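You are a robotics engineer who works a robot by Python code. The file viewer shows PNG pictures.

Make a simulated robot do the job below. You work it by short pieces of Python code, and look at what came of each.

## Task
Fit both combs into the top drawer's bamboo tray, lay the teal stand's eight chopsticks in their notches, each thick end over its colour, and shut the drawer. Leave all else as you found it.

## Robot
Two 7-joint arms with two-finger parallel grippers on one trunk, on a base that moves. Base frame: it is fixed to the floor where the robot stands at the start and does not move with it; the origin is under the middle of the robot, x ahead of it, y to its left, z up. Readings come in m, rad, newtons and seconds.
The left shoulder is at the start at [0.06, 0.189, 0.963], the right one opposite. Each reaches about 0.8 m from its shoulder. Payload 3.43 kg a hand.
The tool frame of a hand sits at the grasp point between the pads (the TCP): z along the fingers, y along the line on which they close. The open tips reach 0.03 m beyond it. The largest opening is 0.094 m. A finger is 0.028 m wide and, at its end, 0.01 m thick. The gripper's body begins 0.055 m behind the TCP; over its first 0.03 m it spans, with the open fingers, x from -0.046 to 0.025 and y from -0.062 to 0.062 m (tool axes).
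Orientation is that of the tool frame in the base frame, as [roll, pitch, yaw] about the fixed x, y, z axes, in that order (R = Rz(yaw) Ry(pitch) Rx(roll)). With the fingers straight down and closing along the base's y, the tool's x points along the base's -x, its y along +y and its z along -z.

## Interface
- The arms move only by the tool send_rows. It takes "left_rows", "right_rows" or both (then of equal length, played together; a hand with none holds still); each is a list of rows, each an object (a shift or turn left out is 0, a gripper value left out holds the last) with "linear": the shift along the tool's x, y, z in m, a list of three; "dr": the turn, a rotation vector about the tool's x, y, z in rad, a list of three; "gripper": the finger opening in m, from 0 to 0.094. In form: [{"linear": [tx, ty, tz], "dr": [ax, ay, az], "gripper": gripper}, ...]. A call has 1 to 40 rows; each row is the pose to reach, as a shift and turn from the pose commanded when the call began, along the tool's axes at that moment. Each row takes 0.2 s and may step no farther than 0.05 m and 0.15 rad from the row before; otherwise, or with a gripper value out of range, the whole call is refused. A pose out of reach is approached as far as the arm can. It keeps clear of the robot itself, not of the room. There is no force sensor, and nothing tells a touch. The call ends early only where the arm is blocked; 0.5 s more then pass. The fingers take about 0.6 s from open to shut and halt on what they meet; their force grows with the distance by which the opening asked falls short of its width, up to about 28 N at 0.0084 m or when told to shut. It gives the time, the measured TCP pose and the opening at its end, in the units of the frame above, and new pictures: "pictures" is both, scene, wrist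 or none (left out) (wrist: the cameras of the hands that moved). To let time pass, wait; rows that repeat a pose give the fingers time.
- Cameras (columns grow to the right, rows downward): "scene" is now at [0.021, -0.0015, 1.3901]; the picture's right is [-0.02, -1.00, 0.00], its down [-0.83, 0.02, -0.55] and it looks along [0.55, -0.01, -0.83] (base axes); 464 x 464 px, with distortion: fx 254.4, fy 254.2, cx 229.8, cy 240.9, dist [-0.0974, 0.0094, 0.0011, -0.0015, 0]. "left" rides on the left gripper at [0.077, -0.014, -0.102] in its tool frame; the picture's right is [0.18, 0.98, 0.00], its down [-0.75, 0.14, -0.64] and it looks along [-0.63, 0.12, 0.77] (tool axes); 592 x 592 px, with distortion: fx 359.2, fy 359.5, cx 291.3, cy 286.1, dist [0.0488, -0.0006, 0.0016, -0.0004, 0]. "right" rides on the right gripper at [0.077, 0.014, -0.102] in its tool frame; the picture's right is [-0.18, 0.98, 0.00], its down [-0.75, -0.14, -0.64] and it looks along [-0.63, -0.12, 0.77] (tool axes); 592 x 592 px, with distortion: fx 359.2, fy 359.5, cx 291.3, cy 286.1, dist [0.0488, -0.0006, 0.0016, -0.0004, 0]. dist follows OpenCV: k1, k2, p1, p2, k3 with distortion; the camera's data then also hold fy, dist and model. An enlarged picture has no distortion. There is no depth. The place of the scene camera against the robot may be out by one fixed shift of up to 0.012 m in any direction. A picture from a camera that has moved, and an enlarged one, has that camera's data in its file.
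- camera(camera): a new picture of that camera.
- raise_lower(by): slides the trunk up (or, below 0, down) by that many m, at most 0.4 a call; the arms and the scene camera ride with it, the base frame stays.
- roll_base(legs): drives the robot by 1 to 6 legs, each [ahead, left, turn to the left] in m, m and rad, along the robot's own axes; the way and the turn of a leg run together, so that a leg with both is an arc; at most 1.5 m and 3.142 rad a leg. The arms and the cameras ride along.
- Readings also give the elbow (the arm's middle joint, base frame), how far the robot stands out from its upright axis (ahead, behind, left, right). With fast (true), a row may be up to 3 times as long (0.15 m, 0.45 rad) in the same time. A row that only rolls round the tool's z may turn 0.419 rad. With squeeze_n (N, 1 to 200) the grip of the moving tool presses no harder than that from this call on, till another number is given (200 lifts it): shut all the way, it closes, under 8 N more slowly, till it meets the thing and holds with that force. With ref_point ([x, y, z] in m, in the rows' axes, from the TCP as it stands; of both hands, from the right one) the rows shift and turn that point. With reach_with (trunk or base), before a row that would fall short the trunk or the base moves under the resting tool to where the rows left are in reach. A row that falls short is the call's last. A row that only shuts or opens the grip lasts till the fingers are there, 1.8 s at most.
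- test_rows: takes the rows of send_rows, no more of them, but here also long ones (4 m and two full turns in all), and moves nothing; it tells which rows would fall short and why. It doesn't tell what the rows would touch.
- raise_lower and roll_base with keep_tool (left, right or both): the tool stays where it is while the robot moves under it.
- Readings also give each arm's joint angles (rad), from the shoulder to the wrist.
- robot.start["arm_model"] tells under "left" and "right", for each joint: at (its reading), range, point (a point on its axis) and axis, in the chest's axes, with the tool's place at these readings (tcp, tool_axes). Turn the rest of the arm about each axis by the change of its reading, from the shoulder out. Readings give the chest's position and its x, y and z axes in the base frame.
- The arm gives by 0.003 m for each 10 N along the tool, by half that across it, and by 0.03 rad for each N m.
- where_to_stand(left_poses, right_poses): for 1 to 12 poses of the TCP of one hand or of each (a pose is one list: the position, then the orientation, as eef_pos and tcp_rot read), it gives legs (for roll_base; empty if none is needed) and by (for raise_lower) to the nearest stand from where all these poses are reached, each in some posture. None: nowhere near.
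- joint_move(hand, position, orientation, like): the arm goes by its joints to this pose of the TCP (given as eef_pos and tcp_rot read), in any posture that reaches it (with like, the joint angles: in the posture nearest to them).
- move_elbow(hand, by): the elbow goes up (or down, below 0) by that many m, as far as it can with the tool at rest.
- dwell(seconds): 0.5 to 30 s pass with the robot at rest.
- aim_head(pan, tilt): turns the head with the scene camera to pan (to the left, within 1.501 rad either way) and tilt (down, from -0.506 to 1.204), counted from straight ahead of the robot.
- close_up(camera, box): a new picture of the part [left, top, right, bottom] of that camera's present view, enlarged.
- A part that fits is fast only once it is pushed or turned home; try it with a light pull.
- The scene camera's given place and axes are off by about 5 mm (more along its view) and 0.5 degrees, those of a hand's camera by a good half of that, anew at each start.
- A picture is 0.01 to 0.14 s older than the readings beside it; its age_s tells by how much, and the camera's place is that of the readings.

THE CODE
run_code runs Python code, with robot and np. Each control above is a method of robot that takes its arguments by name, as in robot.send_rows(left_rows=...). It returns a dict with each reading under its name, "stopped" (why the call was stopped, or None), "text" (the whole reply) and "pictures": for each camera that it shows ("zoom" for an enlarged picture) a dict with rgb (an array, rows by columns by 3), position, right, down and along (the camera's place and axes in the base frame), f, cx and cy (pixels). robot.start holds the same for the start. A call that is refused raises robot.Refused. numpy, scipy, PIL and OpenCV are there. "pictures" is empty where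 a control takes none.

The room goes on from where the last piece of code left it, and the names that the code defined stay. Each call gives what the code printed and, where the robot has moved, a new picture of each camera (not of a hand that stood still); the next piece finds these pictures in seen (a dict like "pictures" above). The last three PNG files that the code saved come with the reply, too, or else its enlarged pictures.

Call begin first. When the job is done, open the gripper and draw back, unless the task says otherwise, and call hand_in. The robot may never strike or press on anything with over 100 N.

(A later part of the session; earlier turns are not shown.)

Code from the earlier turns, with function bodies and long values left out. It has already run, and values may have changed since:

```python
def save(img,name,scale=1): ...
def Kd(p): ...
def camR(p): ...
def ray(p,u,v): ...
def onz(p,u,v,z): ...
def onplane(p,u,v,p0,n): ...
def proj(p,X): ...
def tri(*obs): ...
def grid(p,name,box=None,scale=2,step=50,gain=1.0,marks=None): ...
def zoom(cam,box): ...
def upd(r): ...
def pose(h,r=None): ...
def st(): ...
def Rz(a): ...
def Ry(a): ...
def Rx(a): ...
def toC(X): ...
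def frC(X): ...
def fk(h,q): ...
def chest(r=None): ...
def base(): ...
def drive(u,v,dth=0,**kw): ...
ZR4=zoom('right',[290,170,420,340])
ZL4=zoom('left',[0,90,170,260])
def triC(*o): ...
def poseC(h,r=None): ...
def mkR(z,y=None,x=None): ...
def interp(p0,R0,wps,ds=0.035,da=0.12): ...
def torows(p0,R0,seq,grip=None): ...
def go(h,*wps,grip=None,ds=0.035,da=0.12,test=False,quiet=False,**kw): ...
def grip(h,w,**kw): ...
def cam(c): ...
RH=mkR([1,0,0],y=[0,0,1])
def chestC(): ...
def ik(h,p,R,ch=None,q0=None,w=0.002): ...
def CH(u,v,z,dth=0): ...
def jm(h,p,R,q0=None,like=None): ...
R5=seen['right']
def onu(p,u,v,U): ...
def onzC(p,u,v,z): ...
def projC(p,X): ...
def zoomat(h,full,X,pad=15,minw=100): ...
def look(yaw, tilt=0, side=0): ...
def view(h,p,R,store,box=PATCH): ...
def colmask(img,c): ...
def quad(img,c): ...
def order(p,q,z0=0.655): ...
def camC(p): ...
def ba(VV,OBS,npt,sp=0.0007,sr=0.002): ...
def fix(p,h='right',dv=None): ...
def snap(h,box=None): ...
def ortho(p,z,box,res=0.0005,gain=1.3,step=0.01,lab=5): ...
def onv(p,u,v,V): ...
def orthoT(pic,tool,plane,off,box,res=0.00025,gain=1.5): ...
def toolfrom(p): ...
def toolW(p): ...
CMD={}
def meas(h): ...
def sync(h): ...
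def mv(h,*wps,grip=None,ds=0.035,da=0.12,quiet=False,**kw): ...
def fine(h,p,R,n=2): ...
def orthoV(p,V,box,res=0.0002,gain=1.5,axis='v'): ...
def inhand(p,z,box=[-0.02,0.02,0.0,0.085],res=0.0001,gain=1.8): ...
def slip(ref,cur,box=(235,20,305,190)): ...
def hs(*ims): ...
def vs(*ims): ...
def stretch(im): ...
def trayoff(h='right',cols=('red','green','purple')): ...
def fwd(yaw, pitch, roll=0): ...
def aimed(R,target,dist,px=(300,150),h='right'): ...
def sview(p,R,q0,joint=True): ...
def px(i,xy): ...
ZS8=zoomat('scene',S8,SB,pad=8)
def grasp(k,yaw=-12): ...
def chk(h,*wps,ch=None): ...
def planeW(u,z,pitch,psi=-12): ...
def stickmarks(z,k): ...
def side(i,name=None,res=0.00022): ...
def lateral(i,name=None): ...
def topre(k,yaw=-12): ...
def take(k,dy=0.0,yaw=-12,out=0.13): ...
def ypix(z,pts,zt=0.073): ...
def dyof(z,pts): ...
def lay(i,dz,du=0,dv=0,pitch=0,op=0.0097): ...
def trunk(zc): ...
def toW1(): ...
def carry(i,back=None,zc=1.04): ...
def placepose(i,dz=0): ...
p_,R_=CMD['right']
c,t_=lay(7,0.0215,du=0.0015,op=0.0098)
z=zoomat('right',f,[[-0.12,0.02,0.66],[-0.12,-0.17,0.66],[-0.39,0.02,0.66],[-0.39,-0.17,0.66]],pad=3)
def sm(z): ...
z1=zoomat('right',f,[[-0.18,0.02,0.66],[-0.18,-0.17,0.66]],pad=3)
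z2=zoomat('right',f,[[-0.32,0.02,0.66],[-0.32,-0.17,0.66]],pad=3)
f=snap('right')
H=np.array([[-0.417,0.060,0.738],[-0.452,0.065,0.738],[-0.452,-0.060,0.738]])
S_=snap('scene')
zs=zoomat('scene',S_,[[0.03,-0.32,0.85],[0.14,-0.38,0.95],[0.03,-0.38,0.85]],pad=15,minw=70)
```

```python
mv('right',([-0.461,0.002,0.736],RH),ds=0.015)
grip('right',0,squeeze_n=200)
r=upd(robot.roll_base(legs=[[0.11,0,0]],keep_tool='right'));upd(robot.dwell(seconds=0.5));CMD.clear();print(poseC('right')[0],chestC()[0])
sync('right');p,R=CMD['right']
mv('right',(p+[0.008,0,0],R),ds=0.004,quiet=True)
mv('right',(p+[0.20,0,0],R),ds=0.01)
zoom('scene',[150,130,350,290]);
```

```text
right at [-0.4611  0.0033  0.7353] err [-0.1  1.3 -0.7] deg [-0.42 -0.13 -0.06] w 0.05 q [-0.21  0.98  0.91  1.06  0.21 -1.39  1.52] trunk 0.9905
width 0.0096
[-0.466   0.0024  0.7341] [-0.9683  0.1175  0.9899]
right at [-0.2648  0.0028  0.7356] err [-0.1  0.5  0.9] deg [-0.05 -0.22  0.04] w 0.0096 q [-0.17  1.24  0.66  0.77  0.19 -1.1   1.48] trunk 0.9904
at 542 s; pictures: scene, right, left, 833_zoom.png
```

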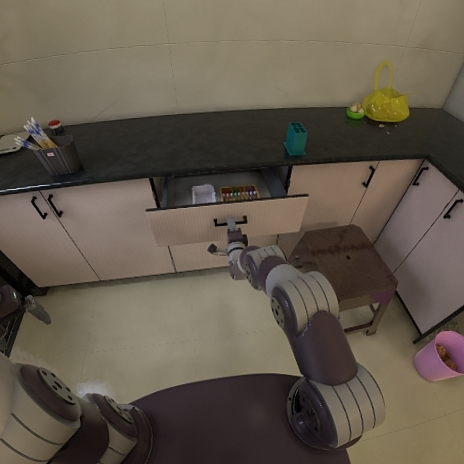

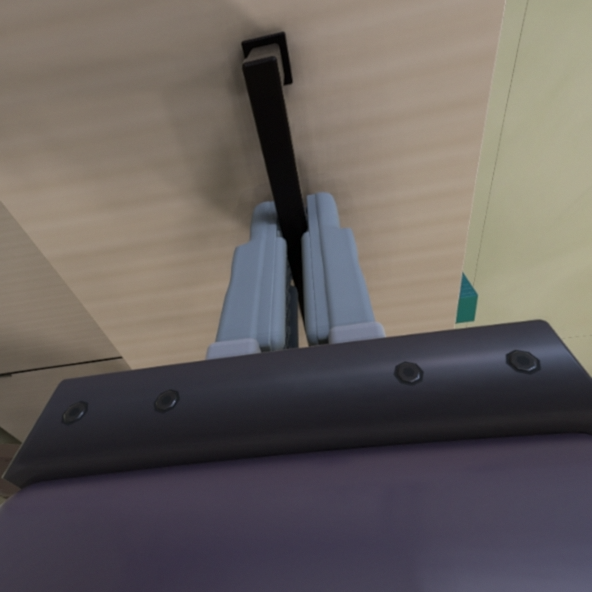

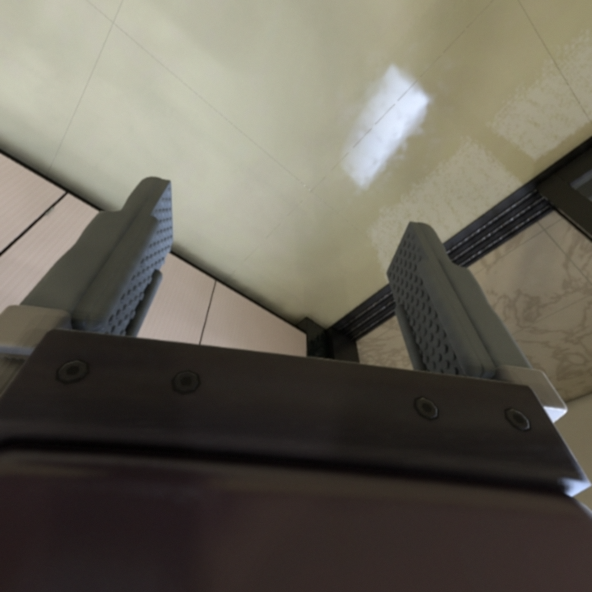

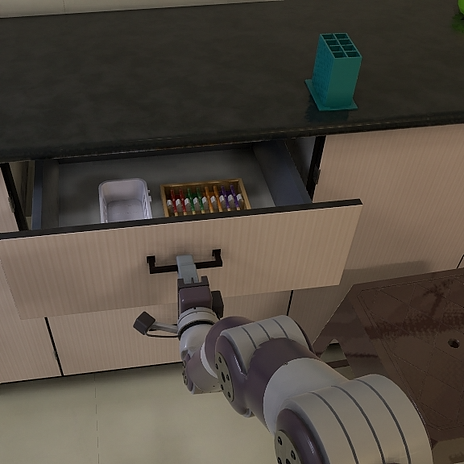

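```python
r=upd(robot.roll_base(legs=[[0.225,0,0]],keep_tool='right'));upd(robot.dwell(seconds=0.5));CMD.clear();print(poseC('right')[0],chestC()[0])
sync('right');p,R=CMD['right']
S_=snap('scene');zs=zoomat('scene',S_,[[0.08,0.02,0.66],[0.08,-0.17,0.66],[-0.08,0.02,0.66]],pad=8,minw=70);grid(zs,'a.png',scale=1.8,step=0,gain=1.5)
mv('right',(p+[0.008,0,0],R),ds=0.004,quiet=True)
mv('right',([-0.065,p[1],p[2]],R),ds=0.01)
for u in [-0.05,-0.045,-0.042,-0.0395]:
    mv('right',([u,p[1],p[2]],R),ds=0.003)
    if u-meas('right')[0][0]>0.003: break
```

```text
[-0.268   0.0015  0.7353] [-0.7445  0.1178  0.9909]
right at [-0.0616  0.001   0.7358] err [ 3.4 -1.2 -0.6] deg [-0.04 -0.12 -0.21] w 0.0096 q [-0.18  1.16  0.74  0.83  0.2  -1.17  1.49] trunk 0.9897
right at [-0.047   0.0006  0.7355] err [ 3.  -1.6 -0.9] deg [-0.   -0.18 -0.17] w 0.0096 q [-0.18  1.2   0.7   0.78  0.2  -1.12  1.48] trunk 0.9897
right at [-0.0439  0.0008  0.7354] err [ 1.1 -1.4 -0.9] deg [-0.01 -0.05 -0.09] w 0.0096 q [-0.17  1.22  0.68  0.77  0.19 -1.11  1.48] trunk 0.9893
right at [-0.0426  0.0001  0.7358] err [-0.6 -2.1 -0.6] deg [ 0.02 -0.03 -0.06] w 0.0096 q [-0.17  1.23  0.67  0.77  0.19 -1.1   1.48] trunk 0.9893
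right at [-0.0425  0.0001  0.7357] err [-3.  -2.1 -0.6] deg [ 0.02 -0.07 -0.05] w 0.0096 q [-0.17  1.23  0.67  0.76  0.19 -1.1   1.48] trunk 0.9897
at 556 s; pictures: scene, right, left, a.png
```

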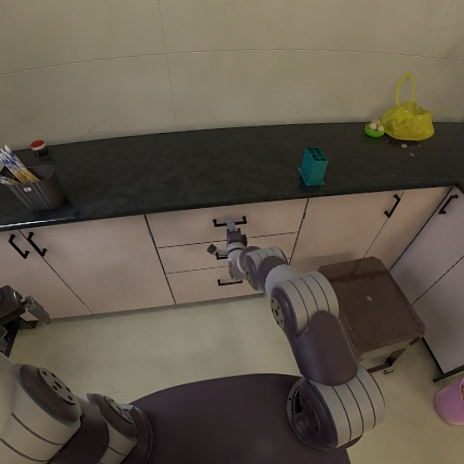

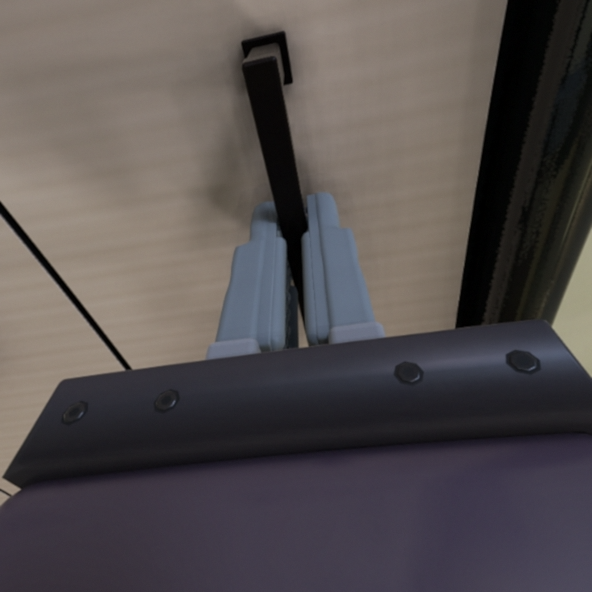

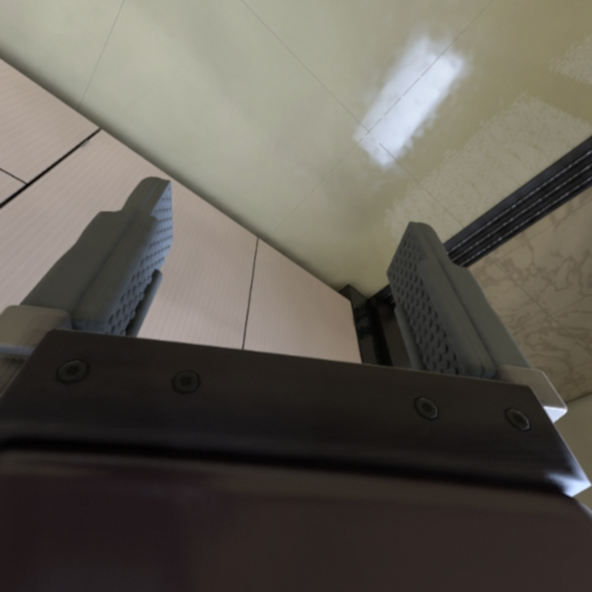

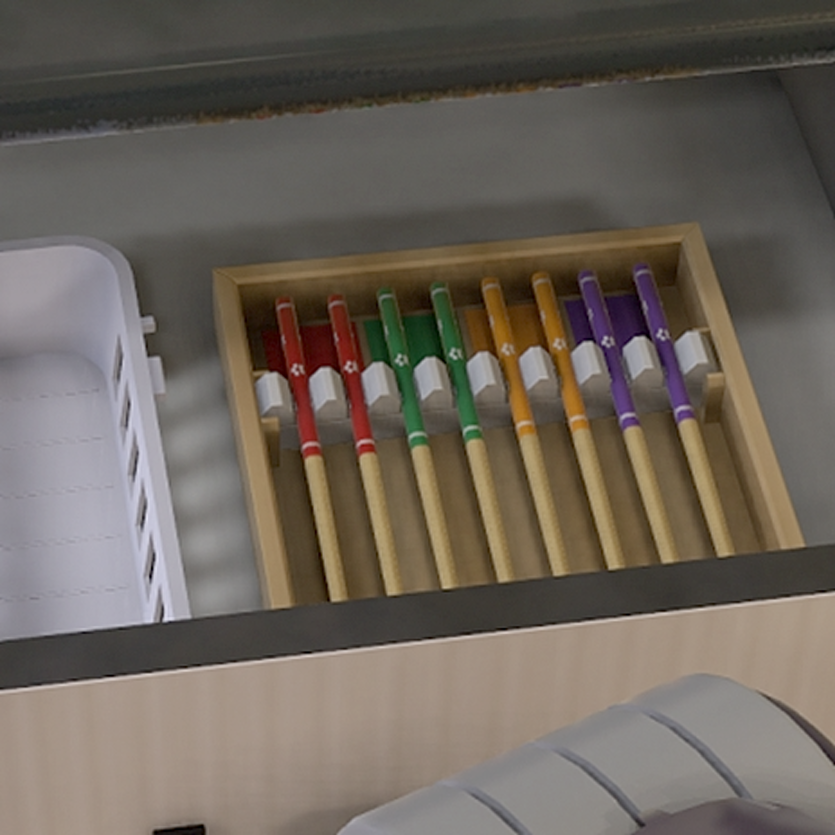

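```python
mv('right',([-0.042,p[1],p[2]],R),ds=0.003,quiet=True)
grip('right',0.06);upd(robot.dwell(seconds=0.5))
mv('right',([-0.11,0.0,0.735],RH),ds=0.015)
f=snap('right');print('handle base',triC((f,274,29),(ZR4,416,496),(ZL4,166,477)))
H=np.array([[0,0.060,0.738],[-0.035,0.065,0.738],[-0.035,-0.060,0.738]])
save(hs(grid(f,None,scale=1.2,step=0,marks=projC(f,H)),grid(R5,None,scale=1.2,step=0,marks=projC(R5,H))),'a.png')
mv('right',([-0.24,-0.06,0.78],RH),grip=0.094,quiet=True)
r=upd(robot.roll_base(legs=[[-0.15,0,0]]));upd(robot.dwell(seconds=2))
zs=zoom('scene',[120,130,360,330]);grid(zs,'b.png',scale=1.8,step=0,gain=1.2);st()
```

```text
width 0.0597
right at [-0.1105 -0.0014  0.7355] err [-0.5 -1.4  0.5] deg [-0.07  0.08 -0.27] w 0.0597 q [-0.19  1.02  0.89  0.98  0.2  -1.32  1.52] trunk 0.9905
handle base (array([-0.0015,  0.0595,  0.7359]), array([0.0012, 0.001 , 0.0011]))
clock 564.1
left_eef_pos [-0.2688, 0.2165, 0.9252]
left_tcp_rot [-3.141, 0.005, -2.22]
left_gripper_width 0.0939
left_joint angles [0.789, 0.065, 0.295, 1.934, 0.002, 0.841, -0.267]
right_eef_pos [0.1616, -0.2482, 0.7791]
right_tcp_rot [1.572, 0.001, 1.968]
right_gripper_width 0.0933
right_joint angles [-0.047, 0.581, 1.222, 1.44, 0.047, -1.67, 1.574]
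right_elbow [-0.0365, -0.332, 1.0541]
robot x, y, heading [-0.3728, -0.2842, 0.398]
chest position [-0.3733, -0.2825, 0.9891]
stands out [0.536, 0.253, 0.481, 0.264]
at 564 s; pictures: scene, right, left, a.png, b.png
```

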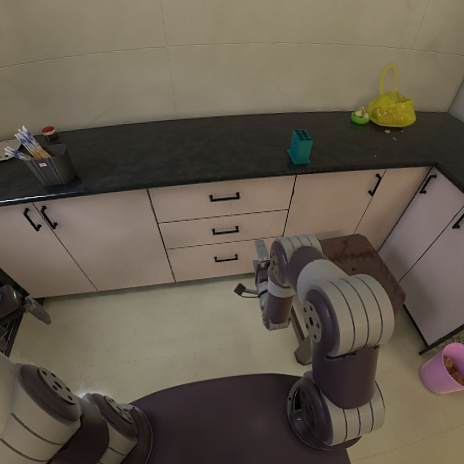

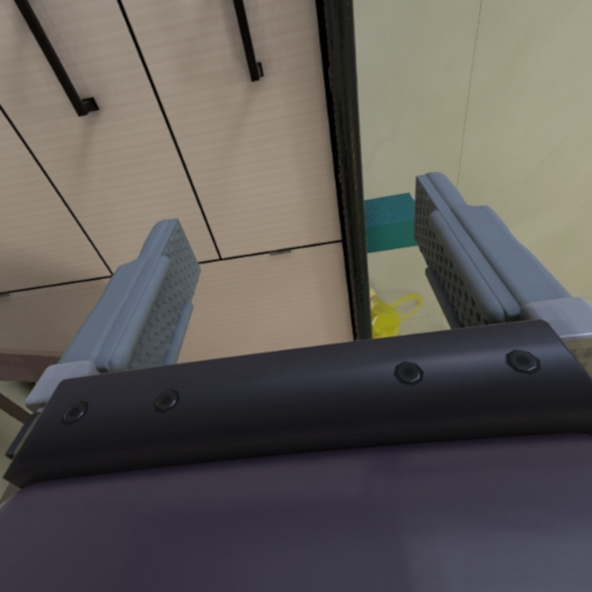

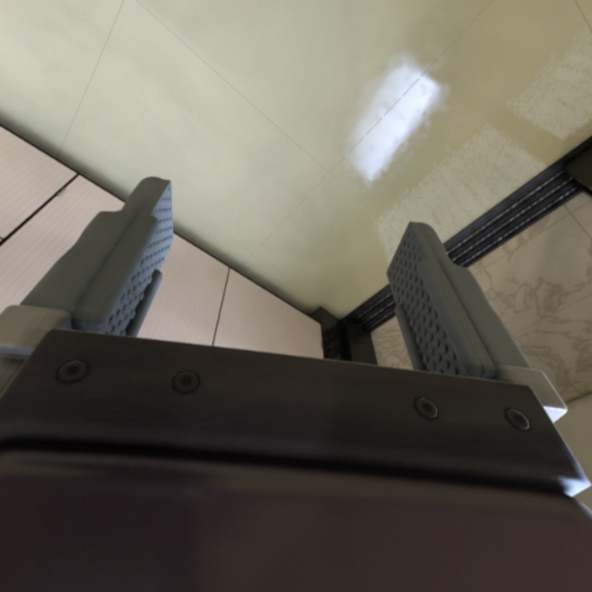

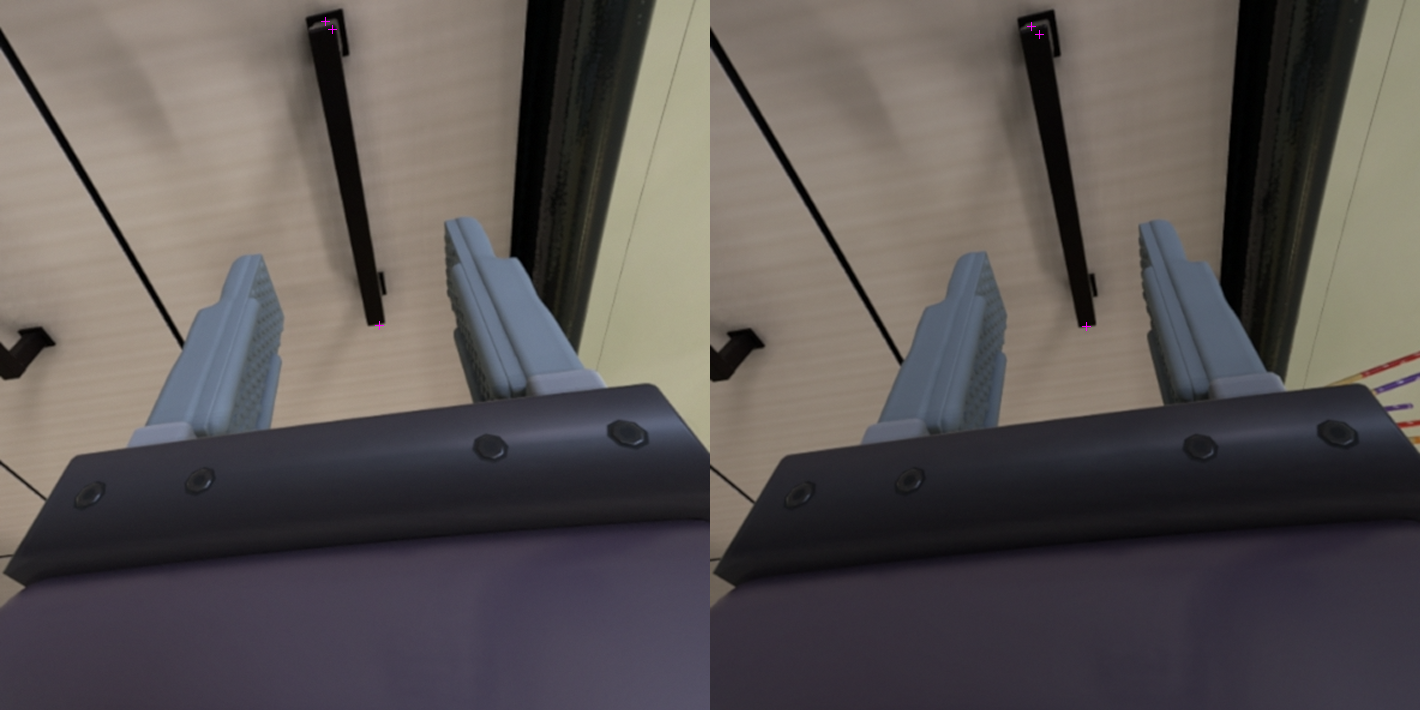

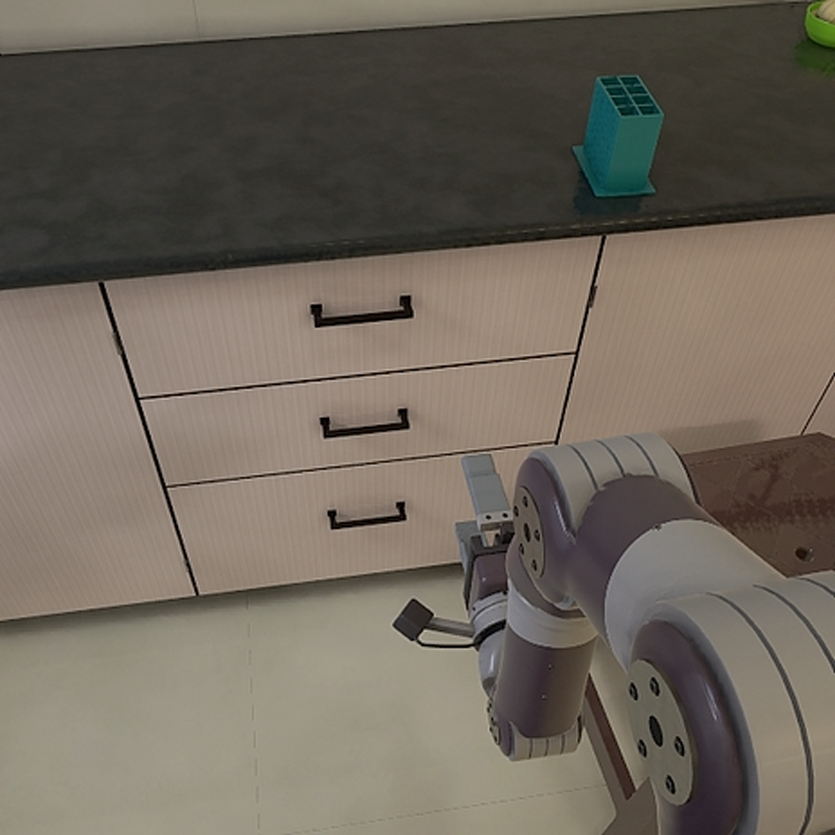

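Request:
hand_in()

```text
Handed in.
```

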